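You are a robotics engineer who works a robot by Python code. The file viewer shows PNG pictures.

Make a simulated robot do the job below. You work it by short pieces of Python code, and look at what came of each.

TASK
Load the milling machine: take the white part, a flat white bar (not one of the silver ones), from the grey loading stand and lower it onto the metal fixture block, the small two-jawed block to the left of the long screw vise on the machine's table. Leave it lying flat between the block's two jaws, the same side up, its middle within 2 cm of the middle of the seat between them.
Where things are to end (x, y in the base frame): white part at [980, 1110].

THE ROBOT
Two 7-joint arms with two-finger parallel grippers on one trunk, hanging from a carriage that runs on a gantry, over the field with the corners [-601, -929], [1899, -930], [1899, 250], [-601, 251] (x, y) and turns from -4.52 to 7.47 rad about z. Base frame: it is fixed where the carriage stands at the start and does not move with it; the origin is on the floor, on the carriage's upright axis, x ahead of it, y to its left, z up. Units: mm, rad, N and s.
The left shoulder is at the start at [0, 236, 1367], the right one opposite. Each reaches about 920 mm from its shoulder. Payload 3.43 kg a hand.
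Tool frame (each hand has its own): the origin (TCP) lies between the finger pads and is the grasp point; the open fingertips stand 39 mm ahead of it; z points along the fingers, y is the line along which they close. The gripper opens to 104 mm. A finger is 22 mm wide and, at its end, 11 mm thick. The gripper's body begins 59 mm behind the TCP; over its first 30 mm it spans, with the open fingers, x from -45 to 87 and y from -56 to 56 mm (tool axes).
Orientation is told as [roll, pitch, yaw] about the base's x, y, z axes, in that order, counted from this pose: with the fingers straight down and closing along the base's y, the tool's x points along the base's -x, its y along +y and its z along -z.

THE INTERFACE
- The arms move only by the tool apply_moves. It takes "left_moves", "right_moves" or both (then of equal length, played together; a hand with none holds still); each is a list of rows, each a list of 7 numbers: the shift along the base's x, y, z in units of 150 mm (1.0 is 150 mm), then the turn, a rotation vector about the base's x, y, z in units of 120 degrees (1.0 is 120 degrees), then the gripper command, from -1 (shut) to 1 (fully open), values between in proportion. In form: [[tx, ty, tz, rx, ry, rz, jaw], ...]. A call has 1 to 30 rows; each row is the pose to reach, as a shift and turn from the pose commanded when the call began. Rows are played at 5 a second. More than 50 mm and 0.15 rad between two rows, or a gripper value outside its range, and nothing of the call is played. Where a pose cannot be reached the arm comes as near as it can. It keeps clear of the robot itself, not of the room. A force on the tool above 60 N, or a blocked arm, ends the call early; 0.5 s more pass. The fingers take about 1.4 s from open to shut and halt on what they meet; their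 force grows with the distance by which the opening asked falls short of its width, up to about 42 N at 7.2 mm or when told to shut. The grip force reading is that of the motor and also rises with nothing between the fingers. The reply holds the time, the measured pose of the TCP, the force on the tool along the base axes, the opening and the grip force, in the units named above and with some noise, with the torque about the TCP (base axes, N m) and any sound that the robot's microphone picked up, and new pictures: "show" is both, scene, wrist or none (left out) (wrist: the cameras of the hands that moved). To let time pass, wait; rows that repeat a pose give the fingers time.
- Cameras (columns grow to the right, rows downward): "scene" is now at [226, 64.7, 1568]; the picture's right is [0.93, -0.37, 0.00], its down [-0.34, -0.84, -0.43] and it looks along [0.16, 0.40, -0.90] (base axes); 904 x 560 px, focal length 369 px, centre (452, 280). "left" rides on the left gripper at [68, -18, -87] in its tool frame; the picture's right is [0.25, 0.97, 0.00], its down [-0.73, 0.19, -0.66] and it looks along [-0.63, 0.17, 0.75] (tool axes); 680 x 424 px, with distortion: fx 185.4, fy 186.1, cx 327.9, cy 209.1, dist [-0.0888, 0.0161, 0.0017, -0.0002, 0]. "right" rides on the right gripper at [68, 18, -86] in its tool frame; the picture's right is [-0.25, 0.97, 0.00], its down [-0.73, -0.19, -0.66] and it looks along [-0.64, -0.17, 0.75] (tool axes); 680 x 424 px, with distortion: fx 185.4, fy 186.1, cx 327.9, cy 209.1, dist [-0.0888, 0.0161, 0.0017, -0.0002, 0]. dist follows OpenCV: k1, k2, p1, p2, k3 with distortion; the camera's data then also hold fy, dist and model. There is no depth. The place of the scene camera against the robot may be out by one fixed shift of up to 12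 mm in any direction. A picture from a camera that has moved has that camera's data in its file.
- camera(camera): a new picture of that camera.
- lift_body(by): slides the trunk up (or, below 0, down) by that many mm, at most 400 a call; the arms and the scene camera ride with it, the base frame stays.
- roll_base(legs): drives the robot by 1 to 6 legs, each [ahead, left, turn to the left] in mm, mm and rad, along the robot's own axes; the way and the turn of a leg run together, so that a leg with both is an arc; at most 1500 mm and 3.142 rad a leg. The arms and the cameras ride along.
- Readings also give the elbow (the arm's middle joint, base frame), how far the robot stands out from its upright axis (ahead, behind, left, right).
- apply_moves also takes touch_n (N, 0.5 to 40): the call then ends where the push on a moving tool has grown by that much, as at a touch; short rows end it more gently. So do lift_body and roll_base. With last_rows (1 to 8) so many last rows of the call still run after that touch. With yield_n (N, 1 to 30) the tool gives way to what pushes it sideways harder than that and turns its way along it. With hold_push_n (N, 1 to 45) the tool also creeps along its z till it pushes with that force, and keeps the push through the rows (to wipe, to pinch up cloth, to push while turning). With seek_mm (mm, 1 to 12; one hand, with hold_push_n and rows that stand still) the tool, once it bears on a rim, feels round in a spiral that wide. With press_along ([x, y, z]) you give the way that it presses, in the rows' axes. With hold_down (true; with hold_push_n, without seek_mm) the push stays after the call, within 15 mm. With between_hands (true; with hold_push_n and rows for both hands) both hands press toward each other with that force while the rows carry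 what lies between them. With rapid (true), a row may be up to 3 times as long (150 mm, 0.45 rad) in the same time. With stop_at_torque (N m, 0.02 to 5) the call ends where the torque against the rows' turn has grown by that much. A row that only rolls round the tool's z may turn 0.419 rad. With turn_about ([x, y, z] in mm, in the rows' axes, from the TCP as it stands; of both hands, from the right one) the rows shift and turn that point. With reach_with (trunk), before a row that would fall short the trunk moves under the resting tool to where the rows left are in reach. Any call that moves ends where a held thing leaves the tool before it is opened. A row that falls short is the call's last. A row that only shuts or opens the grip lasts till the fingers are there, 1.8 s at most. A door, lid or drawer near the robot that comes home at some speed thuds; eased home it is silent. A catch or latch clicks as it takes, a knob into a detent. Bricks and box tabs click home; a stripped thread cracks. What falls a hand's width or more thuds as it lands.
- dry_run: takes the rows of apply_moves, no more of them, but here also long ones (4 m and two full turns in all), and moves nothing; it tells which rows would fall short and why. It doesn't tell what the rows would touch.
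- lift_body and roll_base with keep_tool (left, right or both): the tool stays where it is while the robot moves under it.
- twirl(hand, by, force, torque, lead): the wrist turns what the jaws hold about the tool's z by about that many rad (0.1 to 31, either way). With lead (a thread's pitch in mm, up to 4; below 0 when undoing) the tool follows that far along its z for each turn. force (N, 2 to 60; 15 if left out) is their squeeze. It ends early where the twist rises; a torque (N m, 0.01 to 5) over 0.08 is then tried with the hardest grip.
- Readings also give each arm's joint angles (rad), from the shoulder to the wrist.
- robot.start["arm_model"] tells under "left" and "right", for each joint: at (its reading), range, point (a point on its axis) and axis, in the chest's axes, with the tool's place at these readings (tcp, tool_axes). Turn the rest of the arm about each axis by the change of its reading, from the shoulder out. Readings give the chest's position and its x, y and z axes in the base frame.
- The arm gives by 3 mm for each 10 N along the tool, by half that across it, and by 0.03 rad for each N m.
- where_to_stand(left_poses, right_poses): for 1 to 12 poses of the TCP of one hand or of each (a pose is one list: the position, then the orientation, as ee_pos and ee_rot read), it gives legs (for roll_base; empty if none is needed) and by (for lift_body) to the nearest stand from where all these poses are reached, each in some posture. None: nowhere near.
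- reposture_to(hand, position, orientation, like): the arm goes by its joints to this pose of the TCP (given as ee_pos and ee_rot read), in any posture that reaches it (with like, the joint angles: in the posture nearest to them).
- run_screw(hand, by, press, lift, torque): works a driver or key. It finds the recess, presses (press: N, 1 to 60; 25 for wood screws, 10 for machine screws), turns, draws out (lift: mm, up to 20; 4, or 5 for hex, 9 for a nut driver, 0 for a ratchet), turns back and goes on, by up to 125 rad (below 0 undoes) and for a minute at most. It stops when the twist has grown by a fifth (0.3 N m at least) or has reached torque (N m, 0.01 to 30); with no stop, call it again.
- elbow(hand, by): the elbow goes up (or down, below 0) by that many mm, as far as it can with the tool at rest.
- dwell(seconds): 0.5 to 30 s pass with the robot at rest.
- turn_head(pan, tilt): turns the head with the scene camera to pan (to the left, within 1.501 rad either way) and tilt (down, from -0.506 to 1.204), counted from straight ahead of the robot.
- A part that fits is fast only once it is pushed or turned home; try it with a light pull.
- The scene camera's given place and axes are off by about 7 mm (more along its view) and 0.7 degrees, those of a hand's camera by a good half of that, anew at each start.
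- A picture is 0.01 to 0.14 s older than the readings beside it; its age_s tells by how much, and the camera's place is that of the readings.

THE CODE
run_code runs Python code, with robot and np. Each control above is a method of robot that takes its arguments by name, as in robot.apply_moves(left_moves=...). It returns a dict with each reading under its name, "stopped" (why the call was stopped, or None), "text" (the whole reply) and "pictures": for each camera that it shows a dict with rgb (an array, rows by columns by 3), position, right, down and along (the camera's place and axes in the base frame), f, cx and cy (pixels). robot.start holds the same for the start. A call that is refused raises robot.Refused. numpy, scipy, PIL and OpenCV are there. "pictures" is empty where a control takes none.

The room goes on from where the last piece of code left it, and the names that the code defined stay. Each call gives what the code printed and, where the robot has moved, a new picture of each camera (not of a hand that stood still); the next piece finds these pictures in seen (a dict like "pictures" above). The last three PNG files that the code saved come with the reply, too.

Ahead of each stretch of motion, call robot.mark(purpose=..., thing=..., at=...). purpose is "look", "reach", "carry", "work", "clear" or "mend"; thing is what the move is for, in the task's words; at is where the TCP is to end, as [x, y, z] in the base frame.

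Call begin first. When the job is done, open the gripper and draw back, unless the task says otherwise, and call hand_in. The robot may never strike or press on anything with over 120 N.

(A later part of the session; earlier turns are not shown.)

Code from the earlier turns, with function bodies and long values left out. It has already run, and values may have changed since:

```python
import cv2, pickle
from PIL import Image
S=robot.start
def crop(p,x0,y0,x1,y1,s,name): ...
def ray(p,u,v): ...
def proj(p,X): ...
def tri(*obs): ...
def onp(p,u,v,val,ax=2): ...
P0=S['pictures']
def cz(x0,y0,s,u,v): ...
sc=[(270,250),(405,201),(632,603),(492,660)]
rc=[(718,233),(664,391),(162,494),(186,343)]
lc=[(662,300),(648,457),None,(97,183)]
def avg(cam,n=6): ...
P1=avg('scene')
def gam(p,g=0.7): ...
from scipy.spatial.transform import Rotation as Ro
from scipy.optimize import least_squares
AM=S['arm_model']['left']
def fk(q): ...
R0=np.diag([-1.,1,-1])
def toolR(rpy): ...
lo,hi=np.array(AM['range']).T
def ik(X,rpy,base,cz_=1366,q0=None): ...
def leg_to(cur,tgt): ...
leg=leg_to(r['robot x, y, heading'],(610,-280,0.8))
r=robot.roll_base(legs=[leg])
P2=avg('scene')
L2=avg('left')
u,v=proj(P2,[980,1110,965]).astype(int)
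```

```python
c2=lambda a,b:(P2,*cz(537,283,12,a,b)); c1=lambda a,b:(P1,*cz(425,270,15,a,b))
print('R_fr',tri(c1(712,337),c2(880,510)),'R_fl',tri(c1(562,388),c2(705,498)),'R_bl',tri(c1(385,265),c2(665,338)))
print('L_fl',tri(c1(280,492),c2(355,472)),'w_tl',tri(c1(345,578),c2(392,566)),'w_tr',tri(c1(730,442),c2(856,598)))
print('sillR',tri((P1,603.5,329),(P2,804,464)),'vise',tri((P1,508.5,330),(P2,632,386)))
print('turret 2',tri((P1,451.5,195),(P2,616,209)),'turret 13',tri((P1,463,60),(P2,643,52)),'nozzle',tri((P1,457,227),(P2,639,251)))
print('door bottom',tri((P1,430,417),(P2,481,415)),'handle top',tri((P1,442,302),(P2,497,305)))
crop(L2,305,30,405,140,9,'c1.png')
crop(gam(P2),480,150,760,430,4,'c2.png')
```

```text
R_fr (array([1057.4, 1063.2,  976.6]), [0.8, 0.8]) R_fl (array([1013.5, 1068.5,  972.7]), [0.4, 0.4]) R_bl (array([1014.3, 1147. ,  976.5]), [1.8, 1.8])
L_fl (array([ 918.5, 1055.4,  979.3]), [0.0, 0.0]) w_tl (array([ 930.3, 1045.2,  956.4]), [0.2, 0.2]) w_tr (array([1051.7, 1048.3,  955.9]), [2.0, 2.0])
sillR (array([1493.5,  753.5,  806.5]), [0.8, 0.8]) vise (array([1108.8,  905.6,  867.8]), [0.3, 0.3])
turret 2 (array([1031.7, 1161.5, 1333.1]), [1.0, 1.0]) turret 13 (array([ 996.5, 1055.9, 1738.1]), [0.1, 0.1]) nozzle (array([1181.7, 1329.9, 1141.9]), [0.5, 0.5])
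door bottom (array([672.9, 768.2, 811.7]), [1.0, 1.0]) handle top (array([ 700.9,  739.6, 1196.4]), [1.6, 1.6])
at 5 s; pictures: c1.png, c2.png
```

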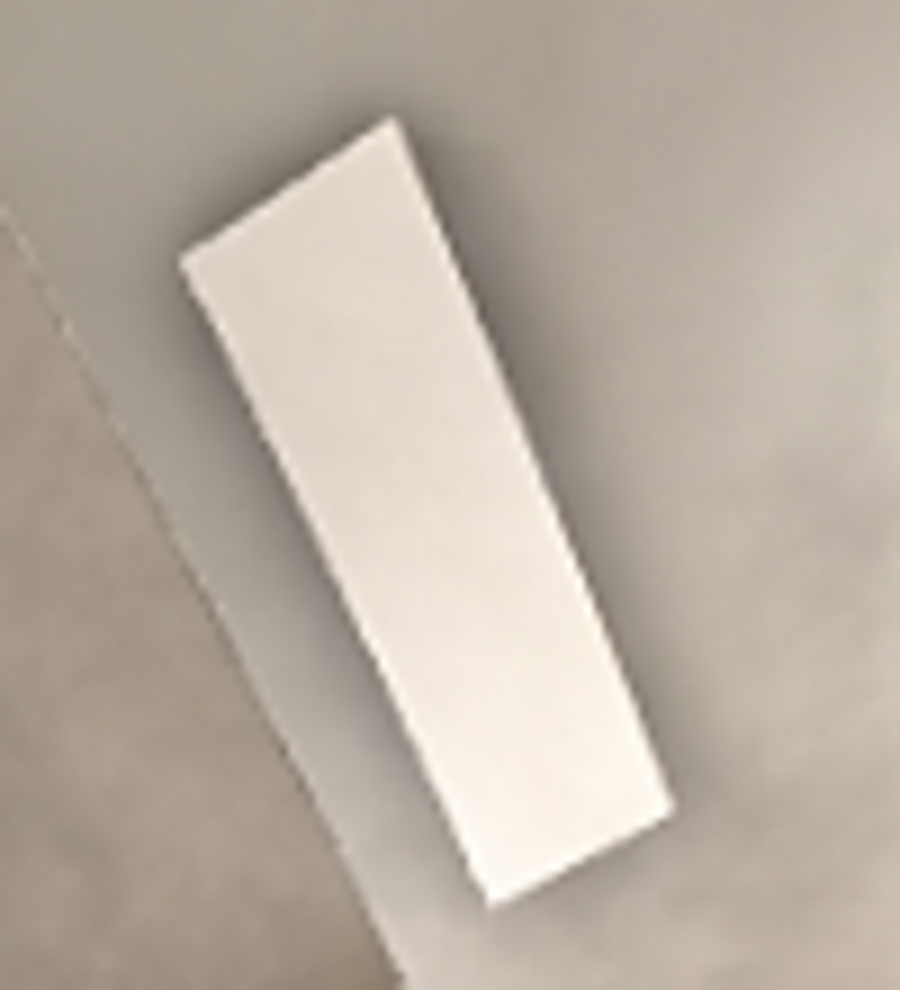

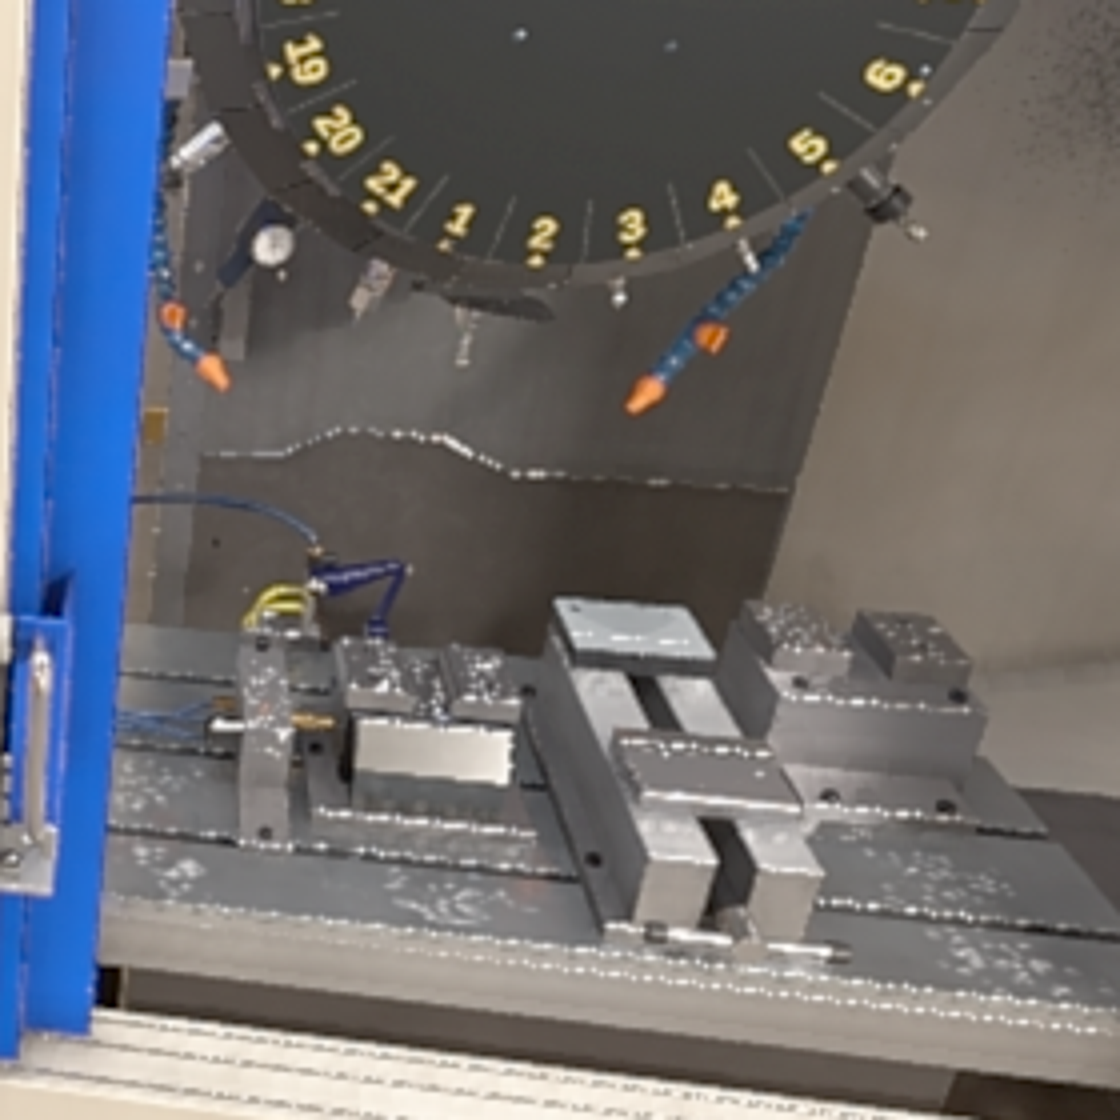

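```python
l2=[(677,810),(490,910),(179,260),(394,116)]
for a,b,c,d in zip(sc,rc,lc,l2):
    o=[(L2,*cz(305,30,9,*d)),(P0['right'],*cz(440,90,9,*b))]
    print(tri(*o), tri(o[0],(P0['left'],*cz(210,120,9,*c))) if c else None, onp(*o[0],830))
def rows_to(cur_p,cur_rpy,way,step=40,astep=0.12,j0=None):
    # way: list of (pos,rpy,jaw)
    rows=[];p0=np.array(cur_p,float);Rc=Ro.from_euler('xyz',cur_rpy);pp=p0;Rp=Rc
    for p,rpy,j in way:
        p=np.array(p,float);Rn=Ro.from_euler('xyz',rpy);dv=(Rn*Rp.inv()).as_rotvec()
        n=int(max(1,np.ceil(np.linalg.norm(p-pp)/step),np.ceil(np.linalg.norm(dv)/astep)))
        for k in range(1,n+1):
            Rk=Ro.from_rotvec(dv*k/n)*Rp
            rows.append([*map(float,(pp+(p-pp)*k/n-p0)/150),*map(float,(Rk*Rc.inv()).as_rotvec()/np.radians(120)),float(j)])
        pp,Rp=p,Rn
    return rows
jaw=lambda w:w/52-1
rows=rows_to(r['left_ee_pos'],r['left_ee_rot'],[([523,268,915],[0,0,np.pi/2],jaw(60))],step=30)
print(len(rows),robot.dry_run(left_moves=rows)['text'])
```

```text
(array([503.9, 374.7, 835.7]), [0.5, 0.5]) (array([502.9, 377.9, 828.5]), [0.2, 0.2]) [502.9 377.2 830. ]
(array([542. , 377. , 832.6]), [0.7, 0.7]) (array([542.8, 378.6, 827.6]), [0.3, 0.3]) [542.5 377.5 830. ]
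(array([541.7, 256. , 835.4]), [1.3, 1.3]) None [542.7 255.1 830. ]
(array([504.2, 255.3, 837. ]), [0.4, 0.4]) (array([504.2, 256. , 827.2]), [1.2, 1.2]) [503.7 255.  830. ]
7 every row is in reach
at 5 s; pictures: scene
```

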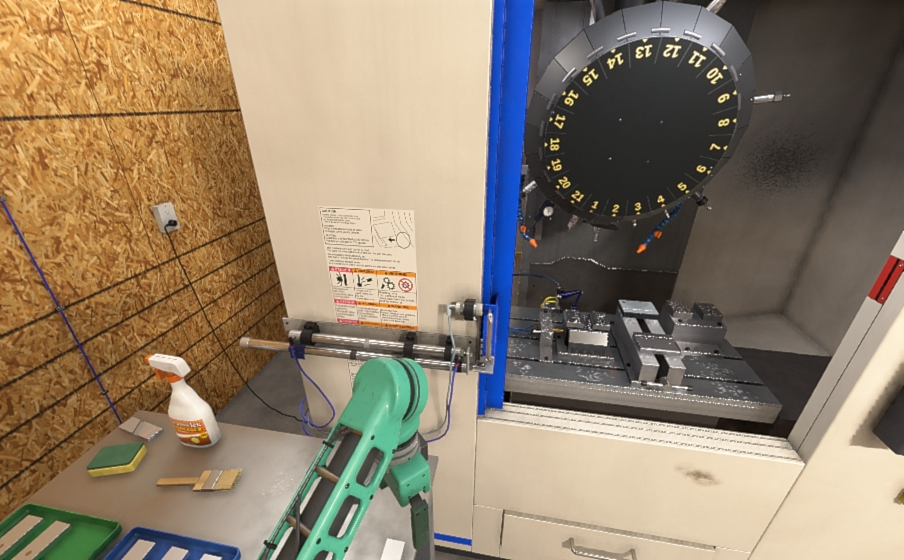

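```python
def brief(r):
    print({k:r[k] for k in ('stopped','time_s','left_ee_pos','left_ee_rot','left_contact_force','left_ft_torque','left_width','left_finger_force','left_joint angles','left_elbow','chest position','robot x, y, heading')})
    for l in r['text'].split('\n'):
        if l.split(':')[0] not in S: print('>>',l)
robot.mark(purpose='reach',thing='white part',at=[523,266,863])
rows=rows_to(r['left_ee_pos'],r['left_ee_rot'],[([523,266,910],[0,0,np.pi/2],jaw(60))],step=30)
r=robot.apply_moves(left_moves=rows);brief(r)
L3=avg('left');print({k:v for k,v in L3.items() if k!='rgb'})
crop(L3,200,90,460,310,4,'c1.png')
```

```text
{'stopped': None, 'time_s': 7.2, 'left_ee_pos': [524.2, 266.7, 910.6], 'left_ee_rot': [0.001, -0.002, 1.57], 'left_contact_force': [0.3, 0.3, 0.5], 'left_ft_torque': [-0.03, -0.02, 0.0], 'left_width': 59.7, 'left_finger_force': 0.1, 'left_joint angles': [0.557, -0.44, 0.745, 1.491, 2.334, 2.248, 2.55], 'left_elbow': [443.9, -100.8, 1075.6], 'chest position': [607.9, -280.6, 1365.3], 'robot x, y, heading': [611.6, -284.3, 0.796]}
>> left joints allow a turn about the tool's z of: [5.76, -0.524]
{'position': array([541. , 198. , 994.7]), 'right': array([-9.676e-01, -2.526e-01, -1.000e-04]), 'down': array([-0.1902,  0.7279,  0.6588]), 'along': array([-0.1663,  0.6375, -0.7523]), 'f': 185.4, 'cx': 327.9, 'cy': 209.1, 'fy': 186.1, 'dist': array([-0.0888,  0.0161,  0.0017, -0.0002,  0.    ]), 'model': 'radial', 'age_s': 0.026}
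at 7 s; pictures: scene, left, c1.png
```

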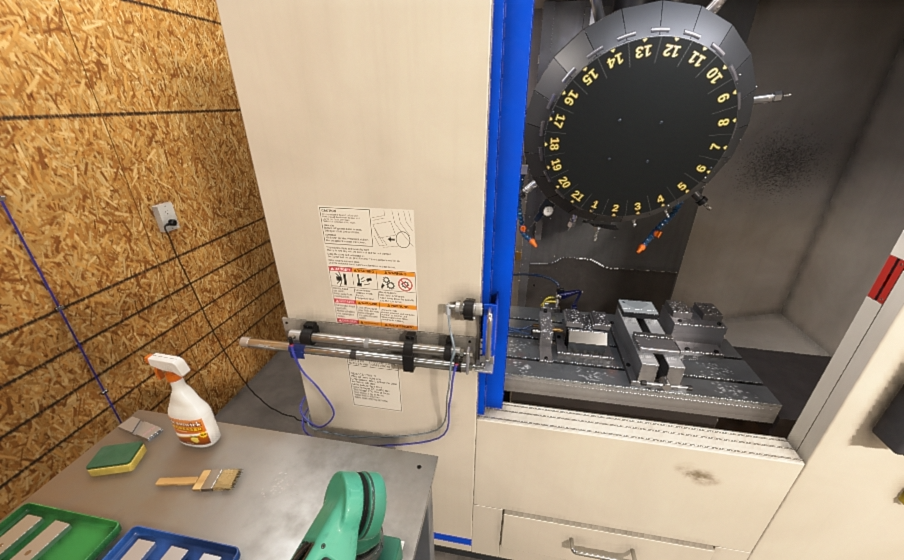

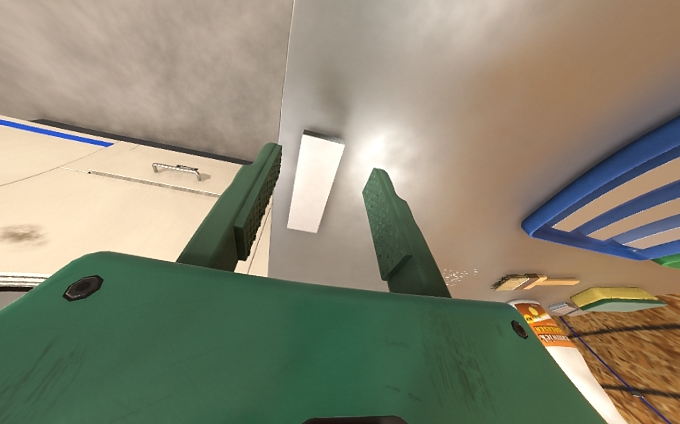

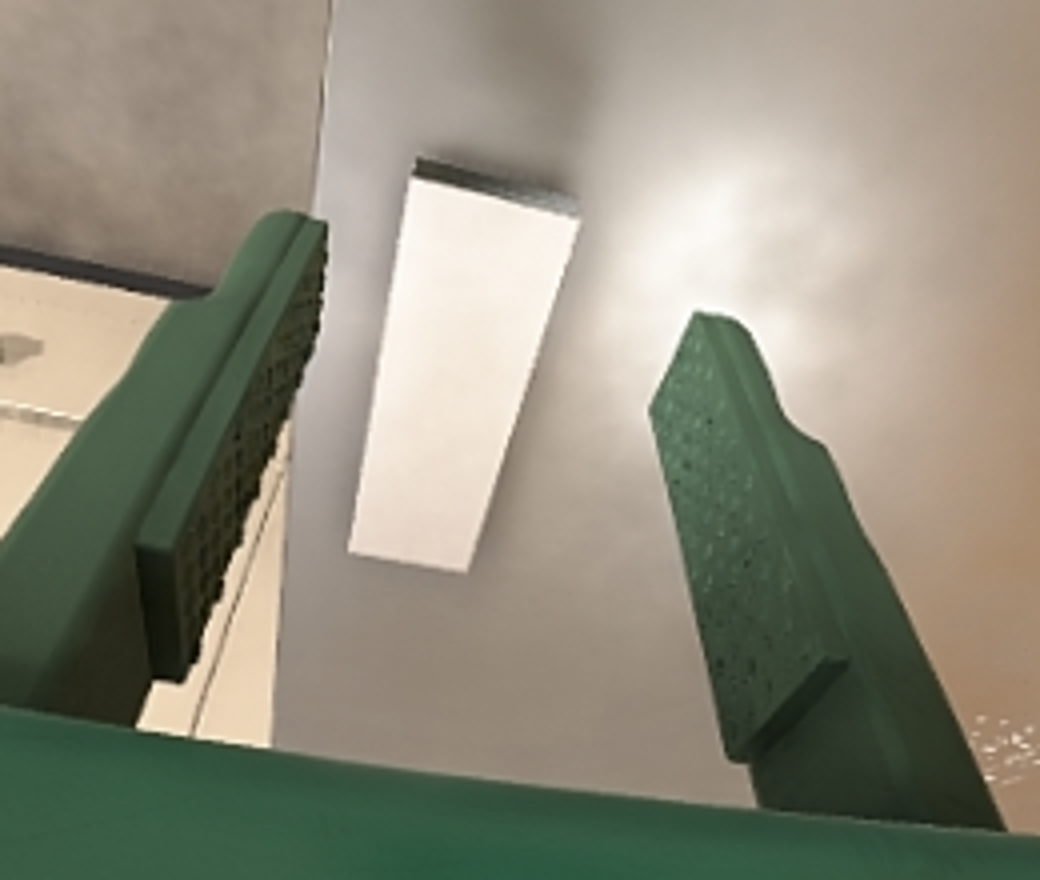

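```python
l3=[(467,573),(348,551),(412,176),(580,221)]
for c,d,e in zip(lc,l2,l3):
    o=[(L2,*cz(305,30,9,*d)),(L3,*cz(200,90,4,*e))]
    if c:o.append((P0['left'],*cz(210,120,9,*c)))
    print(tri(*o),onp(*o[1],829))
print('bottom',onp(L3,*cz(200,90,4,417,156),256.5,1))
def toolcam(p,r):
    R=toolR(r['left_ee_rot']);q=dict(p);q['position']=R.T@(p['position']-np.array(r['left_ee_pos']))
    for k in('right','down','along'):q[k]=R.T@p[k]
    return q
T3=toolcam(L3,r);print(T3['position'])
for n,a,y in[('L tip near',(328,222),-29.85),('R tip near',(697,311),29.85),('R tip far',(648,410),29.85),('L pad top near',(172,549),-29.85),('L pad top far',(184,682),-29.85),('R pad top near',(827,657),29.85),('R pad top far',(728,760),29.85)]:
    print(n,onp(T3,*cz(200,90,4,*a),y,1))
crop(L2,180,110,460,290,4,'c1.png')
```

```text
(array([505. , 378.6, 829.9]), [2.5, 4.8, 2.4]) [508.9 382.9 829. ]
(array([544.7, 379.1, 829.3]), [2.4, 4.5, 2.2]) [548.8 382.4 829. ]
(array([545.4, 254.9, 838.4]), [2.8, 2.8]) [548.7 258.1 829. ]
(array([505.9, 257. , 827.5]), [3.1, 3.9, 1.0]) [509.4 258.6 829. ]
bottom [548.8 256.5 819.9]
[ 68.51826267 -16.7704567  -84.25401749]
L tip near [ 29.1 -29.8   3.1]
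R tip near [16.5 29.8 31.3]
R tip far [-6.6 29.8 32.8]
L pad top near [ 28.5 -29.8 -50.8]
L pad top far [ 11.9 -29.8 -50.4]
R pad top near [ 16.4  29.8 -40.4]
R pad top far [ -6.3  29.8 -39.8]
at 7 s; pictures: c1.png
```

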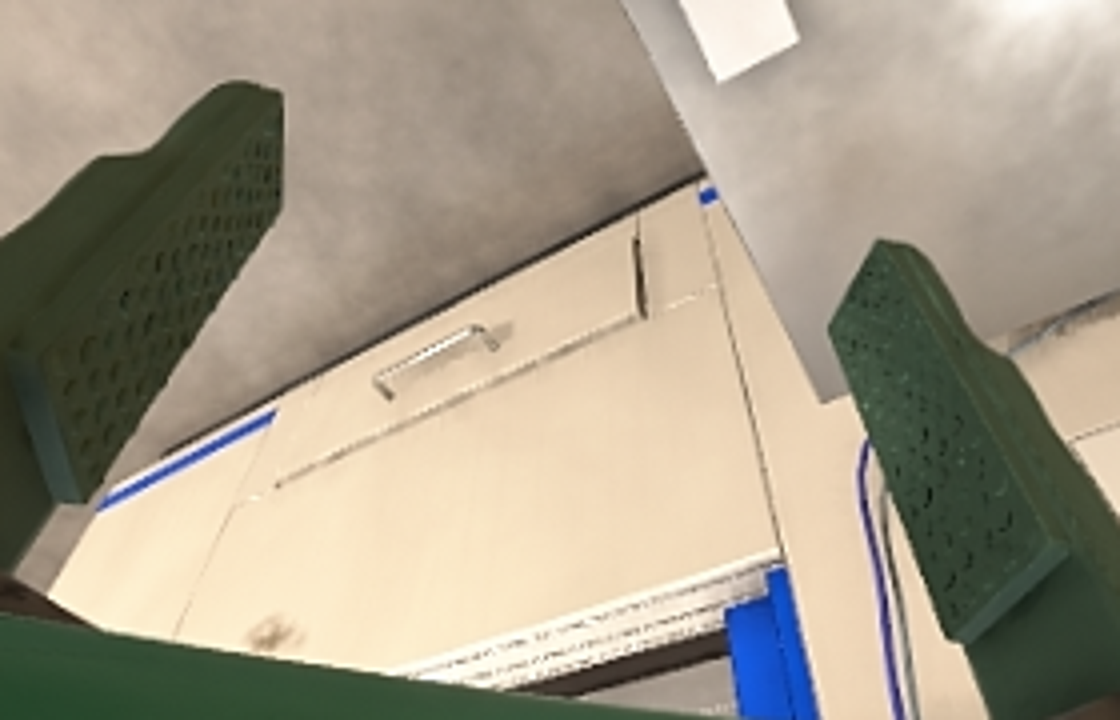

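```python
Cn=np.array([T3['right'],T3['down'],T3['along']])
# nominal mount axes from three readings
r2={'left_ee_rot':[0,0.001,0.799],'left_ee_pos':[572.1,316.0,1081.2]}
Ts=[toolcam(P0['left'],S),toolcam(L2,r2),T3]
for T in Ts: print(T['position'].round(1),T['right'].round(4),T['down'].round(4),T['along'].round(4))
Tn=dict(T3);Tn['position']=np.array([68.,-18,-87])
Cn=Ro.from_matrix(np.mean([[T['right'],T['down'],T['along']] for T in Ts],0)).as_matrix()
Tn['right'],Tn['down'],Tn['along']=Cn
def corr(p,x):
    C=np.array([p['right'],p['down'],p['along']]);q=dict(p)
    q['position']=p['position']+C.T@x[:3]
    q['right'],q['down'],q['along']=Ro.from_rotvec(x[3:6]).as_matrix()@C
    return q
fo=[(103.9,cz(180,110,4,*a),s,n,t) for a,s,n,t in [((283,92),-1,1,1),((284,210),-1,-1,1),((22,352),-1,1,0),((89,503),-1,-1,0),((877,240),1,1,1),((829,328),1,-1,1),((1058,541),1,1,0),((950,638),1,-1,0)]]
fo+=[(59.7,cz(200,90,4,*a),s,n,t) for a,s,n,t in [((328,222),-1,1,1),((172,549),-1,1,0),((184,682),-1,-1,0),((697,311),1,1,1),((648,410),1,-1,1),((827,657),1,1,0),((728,760),1,-1,0)]]
def barc(b):
    cx,cy,z,th,w,l=b;c,s=np.cos(th),np.sin(th)
    return [np.array([cx+c*i*w/2-s*j*l/2,cy+s*i*w/2+c*j*l/2,z]) for i,j in[(-1,1),(1,1),(1,-1),(-1,-1)]]
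def res(x,usebar=True):
    e=[];T=corr(Tn,x);a,ztop,dz,dw,ztip=x[6:11]
    for w,uv,s,n,t in fo:
        e+=list((proj(T,[n*a,s*(w+dw)/2,(ztip if t else ztop)+(dz if w<100 else 0)])-uv)/0.7)
    if usebar:
      B=barc(x[11:17])
      for p,pts,cr in[(P0['left'],lc,(210,120,9)),(L2,l2,(305,30,9)),(L3,l3,(200,90,4))]:
        for X,uv in zip(B,pts):
            if uv:e+=list((proj(corr(p,x),X)-cz(*cr,*uv))/0.5)
    e+=list(x[:3]/4)+list(x[3:6]/0.007)+[dw/1,(ztip-39)/1]
    return np.array(e)
x0=np.r_[np.zeros(6),11,-40,0,0,39,524,318,829,0,39,122]
for ub in(False,True):
    s=least_squares(res,x0,args=(ub,));print(s.x.round(3),s.fun.round(1))
XC=s.x.copy();print(corr(Tn,XC)['position'],barc(XC[11:17]))
```

```text
[ 68.7 -17.2 -87.9] [0.2522 0.9676 0.    ] [-0.73    0.1903 -0.6565] [-0.6352  0.1656  0.7543]
[ 67.2 -17.5 -85.3] [ 0.2525  0.9676 -0.0012] [-0.7285  0.1892 -0.6584] [-0.6368  0.1672  0.7527]
[ 68.5 -16.8 -84.3] [2.534e-01 9.674e-01 6.000e-04] [-0.7291  0.1914 -0.6572] [-0.6359  0.1661  0.7537]
[ 2.2820e+00  1.7830e+00  1.1994e+01 -1.0000e-03  4.0000e-03 -1.0000e-03
  1.0459e+01 -2.9400e+01 -8.1740e+00  3.3200e-01  3.8508e+01  5.2400e+02
  3.1800e+02  8.2900e+02  0.0000e+00  3.9000e+01  1.2200e+02] [-0.7 -0.3 -1.  -0.8  4.3  0.6 -3.2  0.6  1.1 -1.   0.   0.4 -1.1 -0.1
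  0.5  0.8  0.4 -0.1 -0.4 -1.1 -0.5  1.2 -0.5 -0.4  0.7 -0.  -0.6 -0.6
  0.7  0.6  0.6  0.4  3.  -0.2  0.5 -0.2  0.3 -0.5]
[ 2.39500e+00  2.04300e+00  1.15640e+01 -3.00000e-03  4.00000e-03
 -2.00000e-03  1.04880e+01 -2.96730e+01 -8.17900e+00  5.58000e-01
  3.85390e+01  5.25843e+02  3.23134e+02  8.28498e+02 -3.00000e-03
  3.79540e+01  1.19104e+02] [-0.5 -0.  -0.8 -0.5  4.4  0.7 -3.1  0.8  0.9 -1.1 -0.   0.3 -1.2 -0.3
  0.6  0.8  0.3  0.  -0.6 -1.2 -0.6  1.2 -0.6 -0.4  0.7 -0.1 -0.6 -0.7
  0.8  0.5  0.6  0.6 -0.2 -0.1 -0.7 -0.8 -0.6 -0.2  0.3 -0.9  0.8  0.2
  0.4  0.6 -0.2 -0.  -0.   0.5 -0.8  0.2  0.4 -0.8  0.6  0.5  2.9 -0.4
  0.6 -0.3  0.6 -0.5]
[ 59.761424   -13.37107362 -79.62910011] [array([507.01717125, 382.73349018, 828.49822518]), array([544.97116668, 382.63693615, 828.49822518]), array([544.66817114, 263.53375452, 828.49822518]), array([506.7141757 , 263.63030854, 828.49822518])]
at 7 s; pictures: none, as the robot has not moved
```

```python
for T in (Tn,corr(Tn,XC)):
    print(T['position'])
    for w,uv,s_,n,t in fo: print(w,s_,n,t,onp(T,*uv,s_*w/2,1))
crop(gam(P0['scene']),440,125,530,230,9,'c1.png')
crop(gam(P0['scene']),565,355,705,515,6,'c2.png')
a=np.vstack([gam(L2,0.6)[110:310,80:510],gam(L3,0.6)[110:310,80:510]])
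crop(a,0,0,430,400,3,'c3.png')
```

```text
[ 68. -18. -87.]
103.9 -1 1 1 [ 23.7 -52.   18.3]
103.9 -1 -1 1 [  4.4 -52.   19. ]
103.9 -1 1 0 [ 25.5 -52.  -44.2]
103.9 -1 -1 0 [  4.5 -52.  -41.7]
103.9 1 1 1 [15.1 52.  38. ]
103.9 1 -1 1 [-6.  52.  37.6]
103.9 1 1 0 [ 16.3  52.  -34.7]
103.9 1 -1 0 [ -6.3  52.  -34. ]
59.7 -1 1 1 [ 32.1 -29.8  -7.6]
59.7 -1 1 0 [ 31.8 -29.8 -56.7]
59.7 -1 -1 0 [ 16.7 -29.8 -56.4]
59.7 1 1 1 [14.6 29.8 31.4]
59.7 1 -1 1 [-9.  29.8 33. ]
59.7 1 1 0 [ 14.4  29.8 -42. ]
59.7 1 -1 0 [ -8.8  29.8 -41.4]
[ 59.761424   -13.37107362 -79.62910011]
103.9 -1 1 1 [ 10.6 -52.   38.4]
103.9 -1 -1 1 [-10.9 -52.   38.9]
103.9 -1 1 0 [ 12.2 -52.  -31.4]
103.9 -1 -1 0 [-11.2 -52.  -28.7]
103.9 1 1 1 [ 9.9 52.  38.3]
103.9 1 -1 1 [-10.1  52.   38.2]
103.9 1 1 0 [ 11.   52.  -30.2]
103.9 1 -1 0 [-10.3  52.  -29.5]
59.7 -1 1 1 [ 11.7 -29.8  27.6]
59.7 -1 1 0 [ 10.6 -29.8 -38.2]
59.7 -1 -1 0 [ -9.5 -29.8 -38. ]
59.7 1 1 1 [11.1 29.8 28.8]
59.7 1 -1 1 [-10.7  29.8  30.5]
59.7 1 1 0 [ 10.9  29.8 -38.4]
59.7 1 -1 0 [-10.4  29.8 -37.7]
at 7 s; pictures: c1.png, c2.png, c3.png
```

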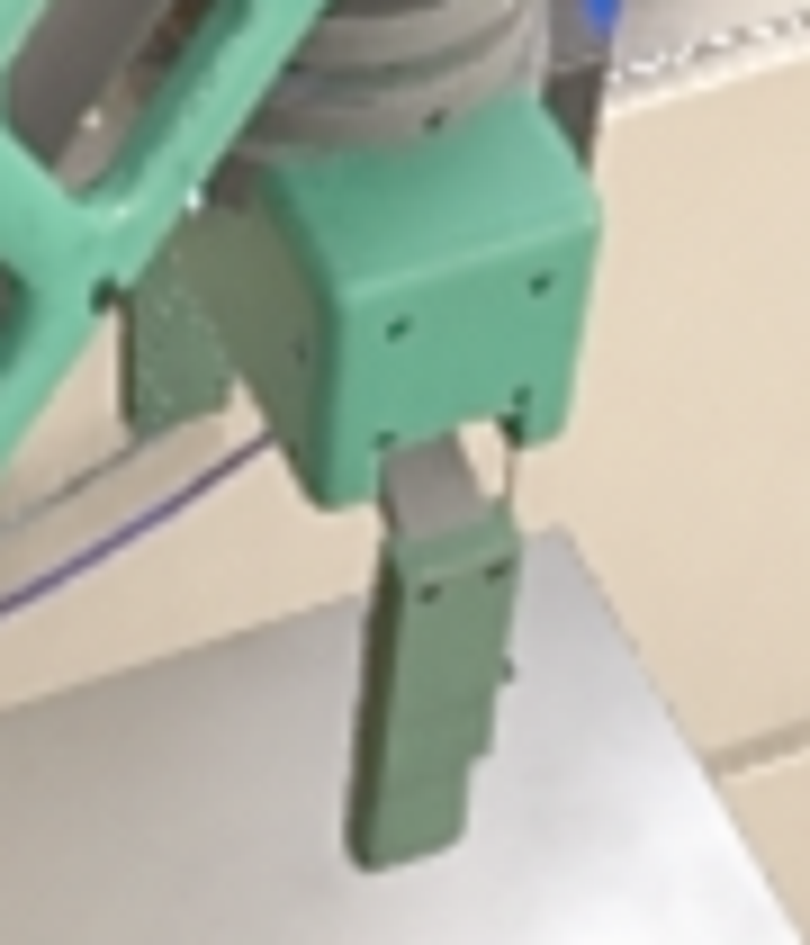

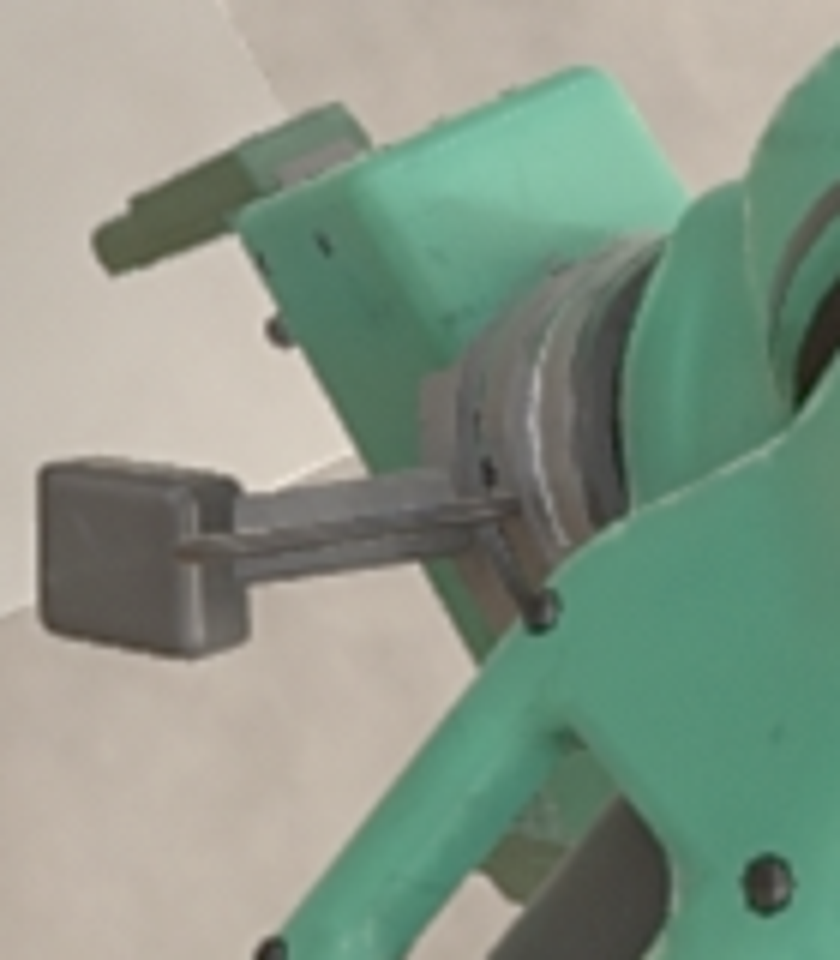

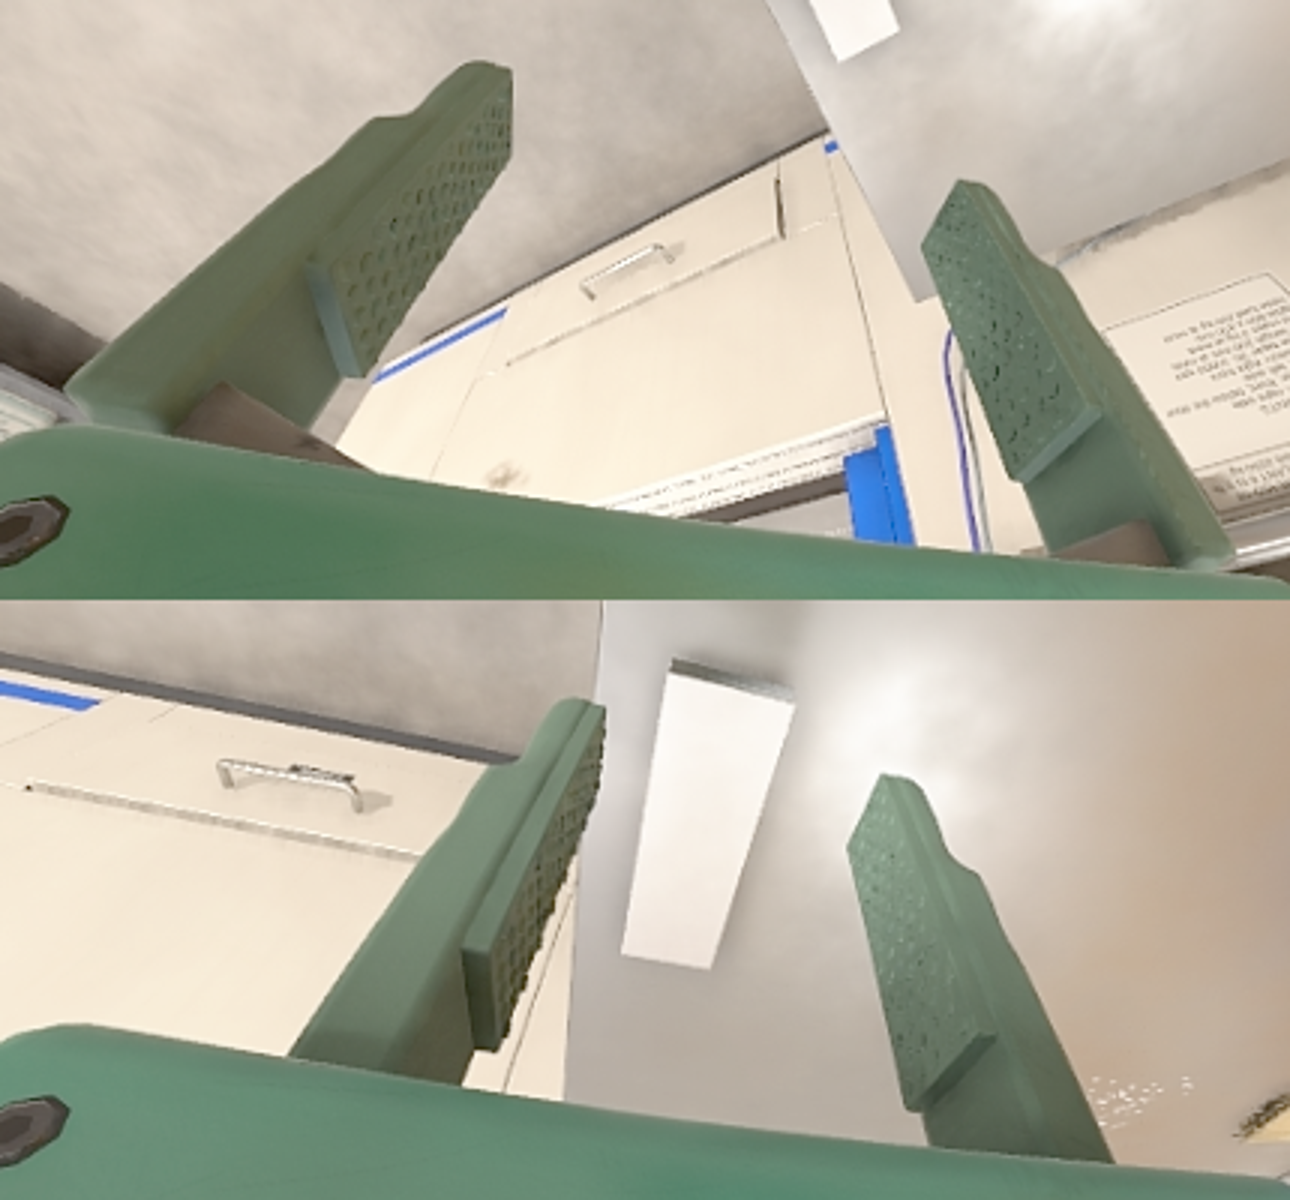

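```python
print('bottom',onp(corr(L3,XC),*cz(200,90,4,417,156),263.6,1),onp(corr(L3,XC),*cz(200,90,4,412,176),263.6,1))
robot.mark(purpose='reach',thing='white part',at=[526,274,849])
def rel(ds,j): return [[d[0]/150,d[1]/150,d[2]/150,0,0,0,j] for d in ds]
r=robot.apply_moves(left_moves=rel([(1.8,5,-16),(2.8,7.6,-32),(2.8,7.6,-44)],jaw(50)));brief(r);r4=r
L4=avg('left');print(toolcam(L4,r)['position'])
def overlay(p,pts,box,s,name,g=0.8):
    x0,y0,x1,y1=box
    im=np.array(Image.fromarray(gam(p,g)).crop(box).resize(((x1-x0)*s,(y1-y0)*s),Image.BICUBIC))
    for uv in pts: cv2.circle(im,(int((uv[0]+.5-x0)*s),int((uv[1]+.5-y0)*s)),3,(255,0,0),-1)
    Image.fromarray(im).save(name)
overlay(L4,[proj(corr(L4,XC),X) for X in barc(XC[11:17])],(240,120,420,290),6,'c1.png')
```

```text
bottom [544.7 263.6 814.5] [544.4 263.6 827.9]
{'stopped': None, 'time_s': 8.4, 'left_ee_pos': [525.5, 273.2, 866.2], 'left_ee_rot': [0.001, -0.002, 1.57], 'left_contact_force': [0.1, -0.9, -0.3], 'left_ft_torque': [0.04, 0.01, 0.01], 'left_width': 49.5, 'left_finger_force': 0.2, 'left_joint angles': [0.555, -0.374, 0.644, 1.429, 2.426, 2.094, 2.644], 'left_elbow': [442.3, -95.1, 1068.1], 'chest position': [607.9, -280.6, 1365.3], 'robot x, y, heading': [611.6, -284.3, 0.796]}
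>> left joints allow a turn about the tool's z of: [5.76, -0.349]
[ 67.61574806 -17.66884107 -85.15311309]
at 8 s; pictures: scene, left, c1.png
```

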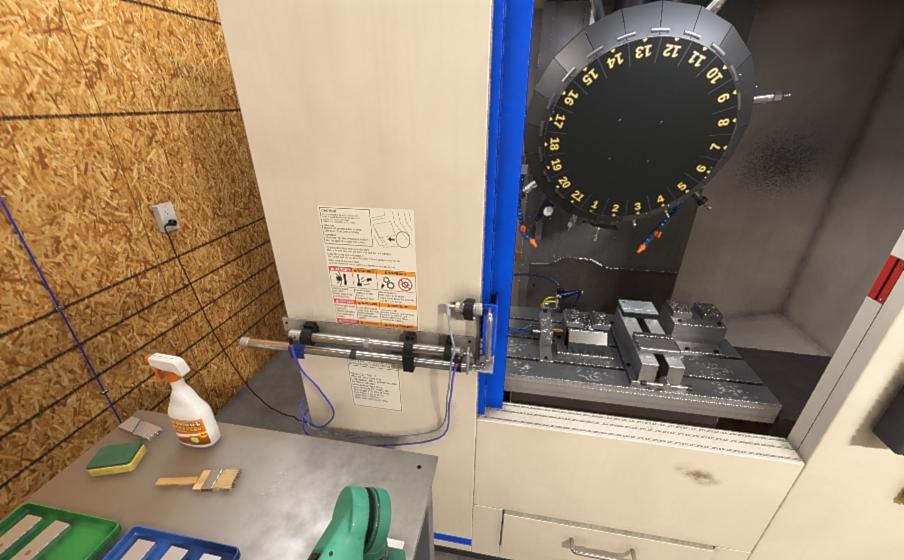

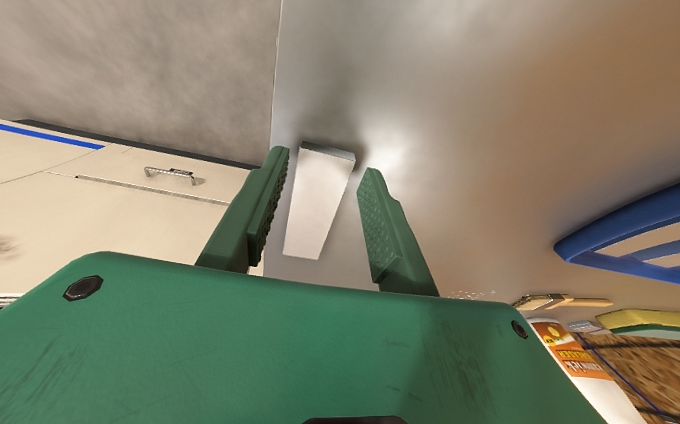

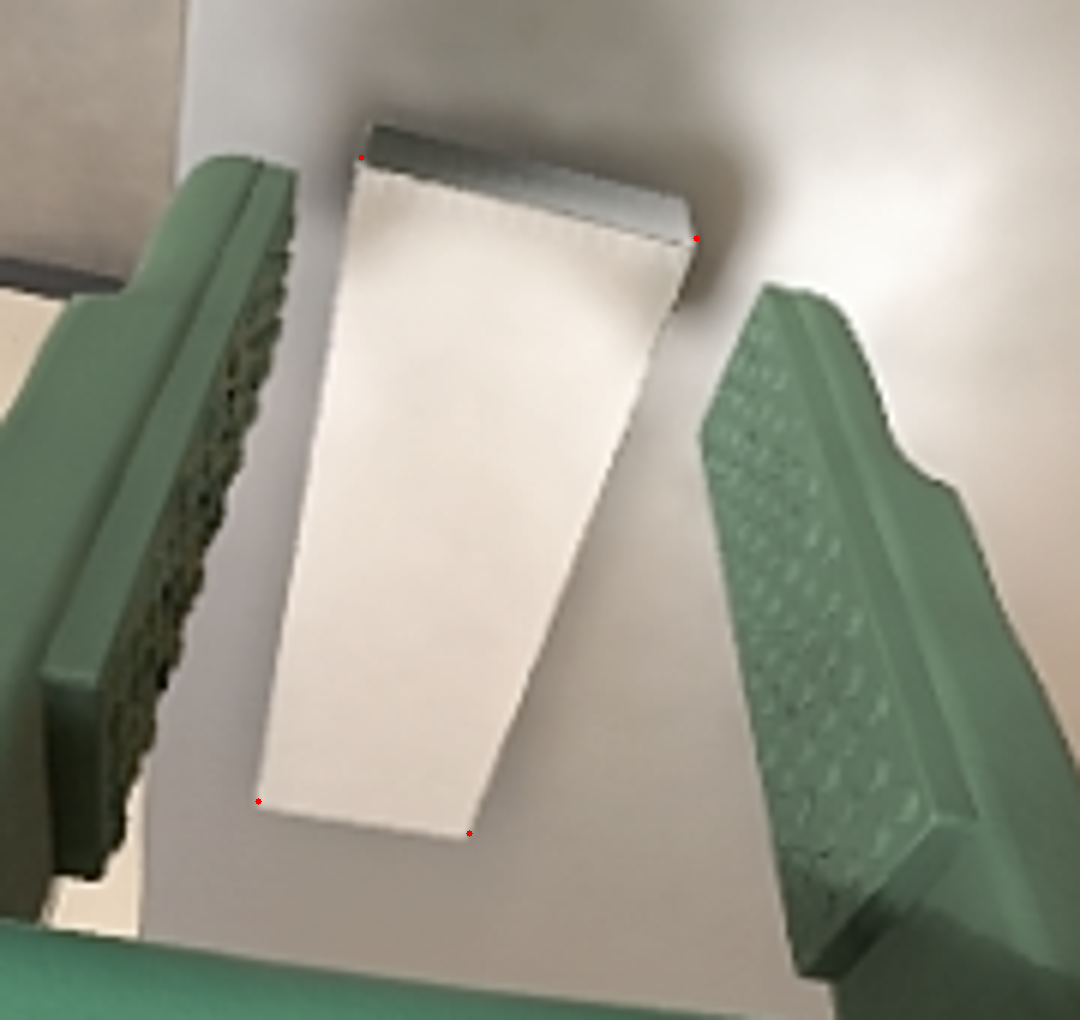

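```python
C4=corr(L4,XC);TC=corr(Tn,XC)
a=onp(C4,*cz(240,120,6,359,163),828.5);b=onp(C4,*cz(240,120,6,695,246),828.5);print(a,b)
print(onp(C4,*cz(240,120,6,372,122),a[1],1),onp(C4,*cz(240,120,6,685,199),b[1],1))
print(onp(TC,*cz(240,120,6,765,285),25,1),onp(TC,*cz(240,120,6,699,437),25,1))
r=robot.apply_moves(left_moves=rel([(0,0.5,-5),(0,0.8,-10),(0,0.8,-14),(0,0.8,-17),(0,0.8,-19)],jaw(50)),touch_n=4);brief(r)
```

```text
[544.9 264.2 828.5] [506.6 264.6 828.5]
[544.8 264.2 816.6] [506.3 264.6 815.7]
[10.7 25.  27.4] [-10.1  25.   27.6]
{'stopped': "stopped in row 5 (left hand): the force on the tool changed by as much as was asked; the commanded pose now lies on the row's line, as far along as the tool got", 'time_s': 10.1, 'left_ee_pos': [527.1, 275.0, 850.3], 'left_ee_rot': [0.001, -0.002, 1.57], 'left_contact_force': [0.0, 0.8, -0.2], 'left_ft_torque': [-0.02, -0.02, -0.01], 'left_width': 49.5, 'left_finger_force': 0.1, 'left_joint angles': [0.553, -0.351, 0.609, 1.405, 2.459, 2.037, 2.677], 'left_elbow': [444.1, -92.8, 1067.3], 'chest position': [607.9, -280.6, 1365.3], 'robot x, y, heading': [611.6, -284.3, 0.796]}
>> left joints allow a turn about the tool's z of: [5.76, -0.349]
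>> stopped in row 5 (left hand): the force on the tool changed by as much as was asked; the commanded pose now lies on the row's line, as far along as the tool got
at 10 s; pictures: scene, left
```

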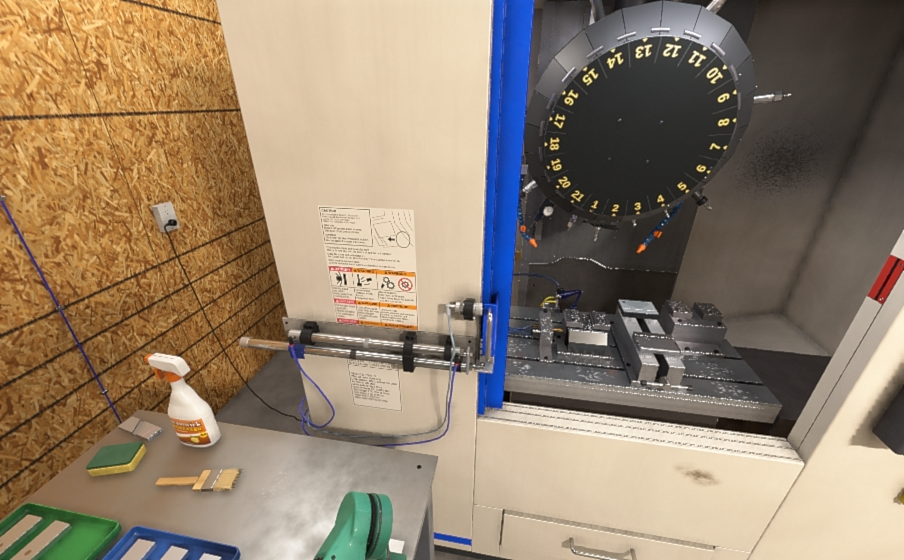

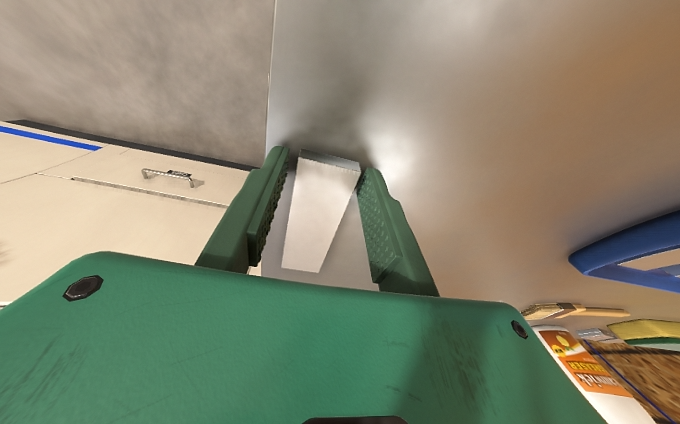

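```python
r5=r;L5=avg('left');print(toolcam(L5,r)['position'],L5['position'],L4['position'])
C5=corr(L5,XC)
overlay(L5,[proj(C5,X) for X in barc(XC[11:17])],(240,120,420,290),6,'c1.png')
```

```text
[ 68.21434116 -16.1680189  -86.45281271] [543.3 206.6 936.6] [543.2 205.4 951.2]
at 10 s; pictures: c1.png
```

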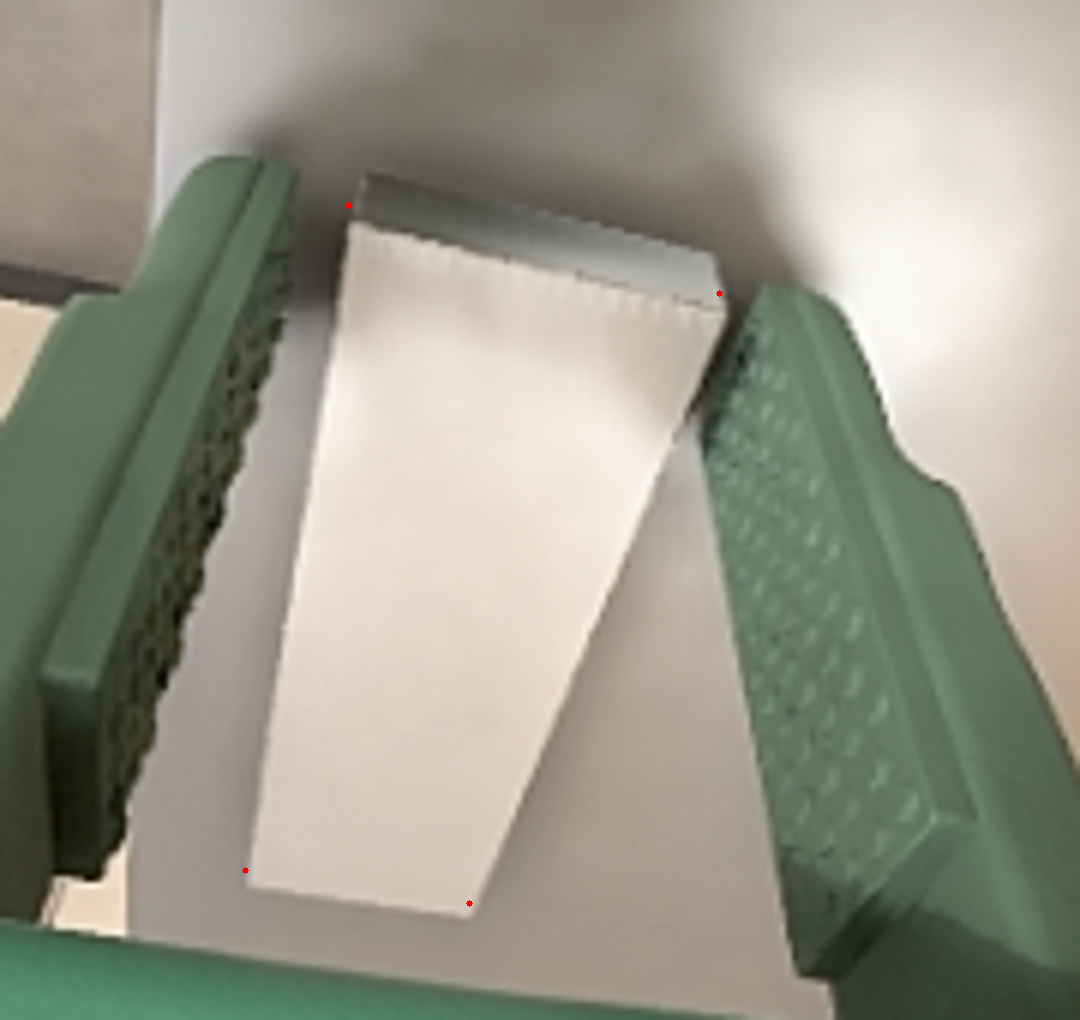

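```python
r=robot.apply_moves(left_moves=[[0,0,0,0,0,0,jaw(42)],[0,0,0,0,0,0,jaw(36)],[0,0,-0.5/150,0,0,0,jaw(30)],[0,0,-1/150,0,0,0,-1],[0,0,-1/150,0,0,0,-1],[0,0,-1/150,0,0,0,-1]]);brief(r)
r6=r;L6=avg('left');overlay(L6,[],(240,120,420,290),6,'c1.png')
```

```text
{'stopped': None, 'time_s': 12.4, 'left_ee_pos': [526.9, 275.0, 850.0], 'left_ee_rot': [0.001, -0.002, 1.57], 'left_contact_force': [-1.1, -1.3, 2.6], 'left_ft_torque': [0.24, 0.01, 0.02], 'left_width': 37.8, 'left_finger_force': 39.4, 'left_joint angles': [0.555, -0.351, 0.607, 1.405, 2.459, 2.037, 2.677], 'left_elbow': [444.1, -92.8, 1067.3], 'chest position': [607.9, -280.5, 1365.4], 'robot x, y, heading': [611.6, -284.3, 0.796]}
>> left_mean force: [0.08, -0.24, 2.42]
>> right_mean force: [0.21, -0.19, 0.04]
>> left joints allow a turn about the tool's z of: [5.76, -0.349]
at 12 s; pictures: scene, left, c1.png
```

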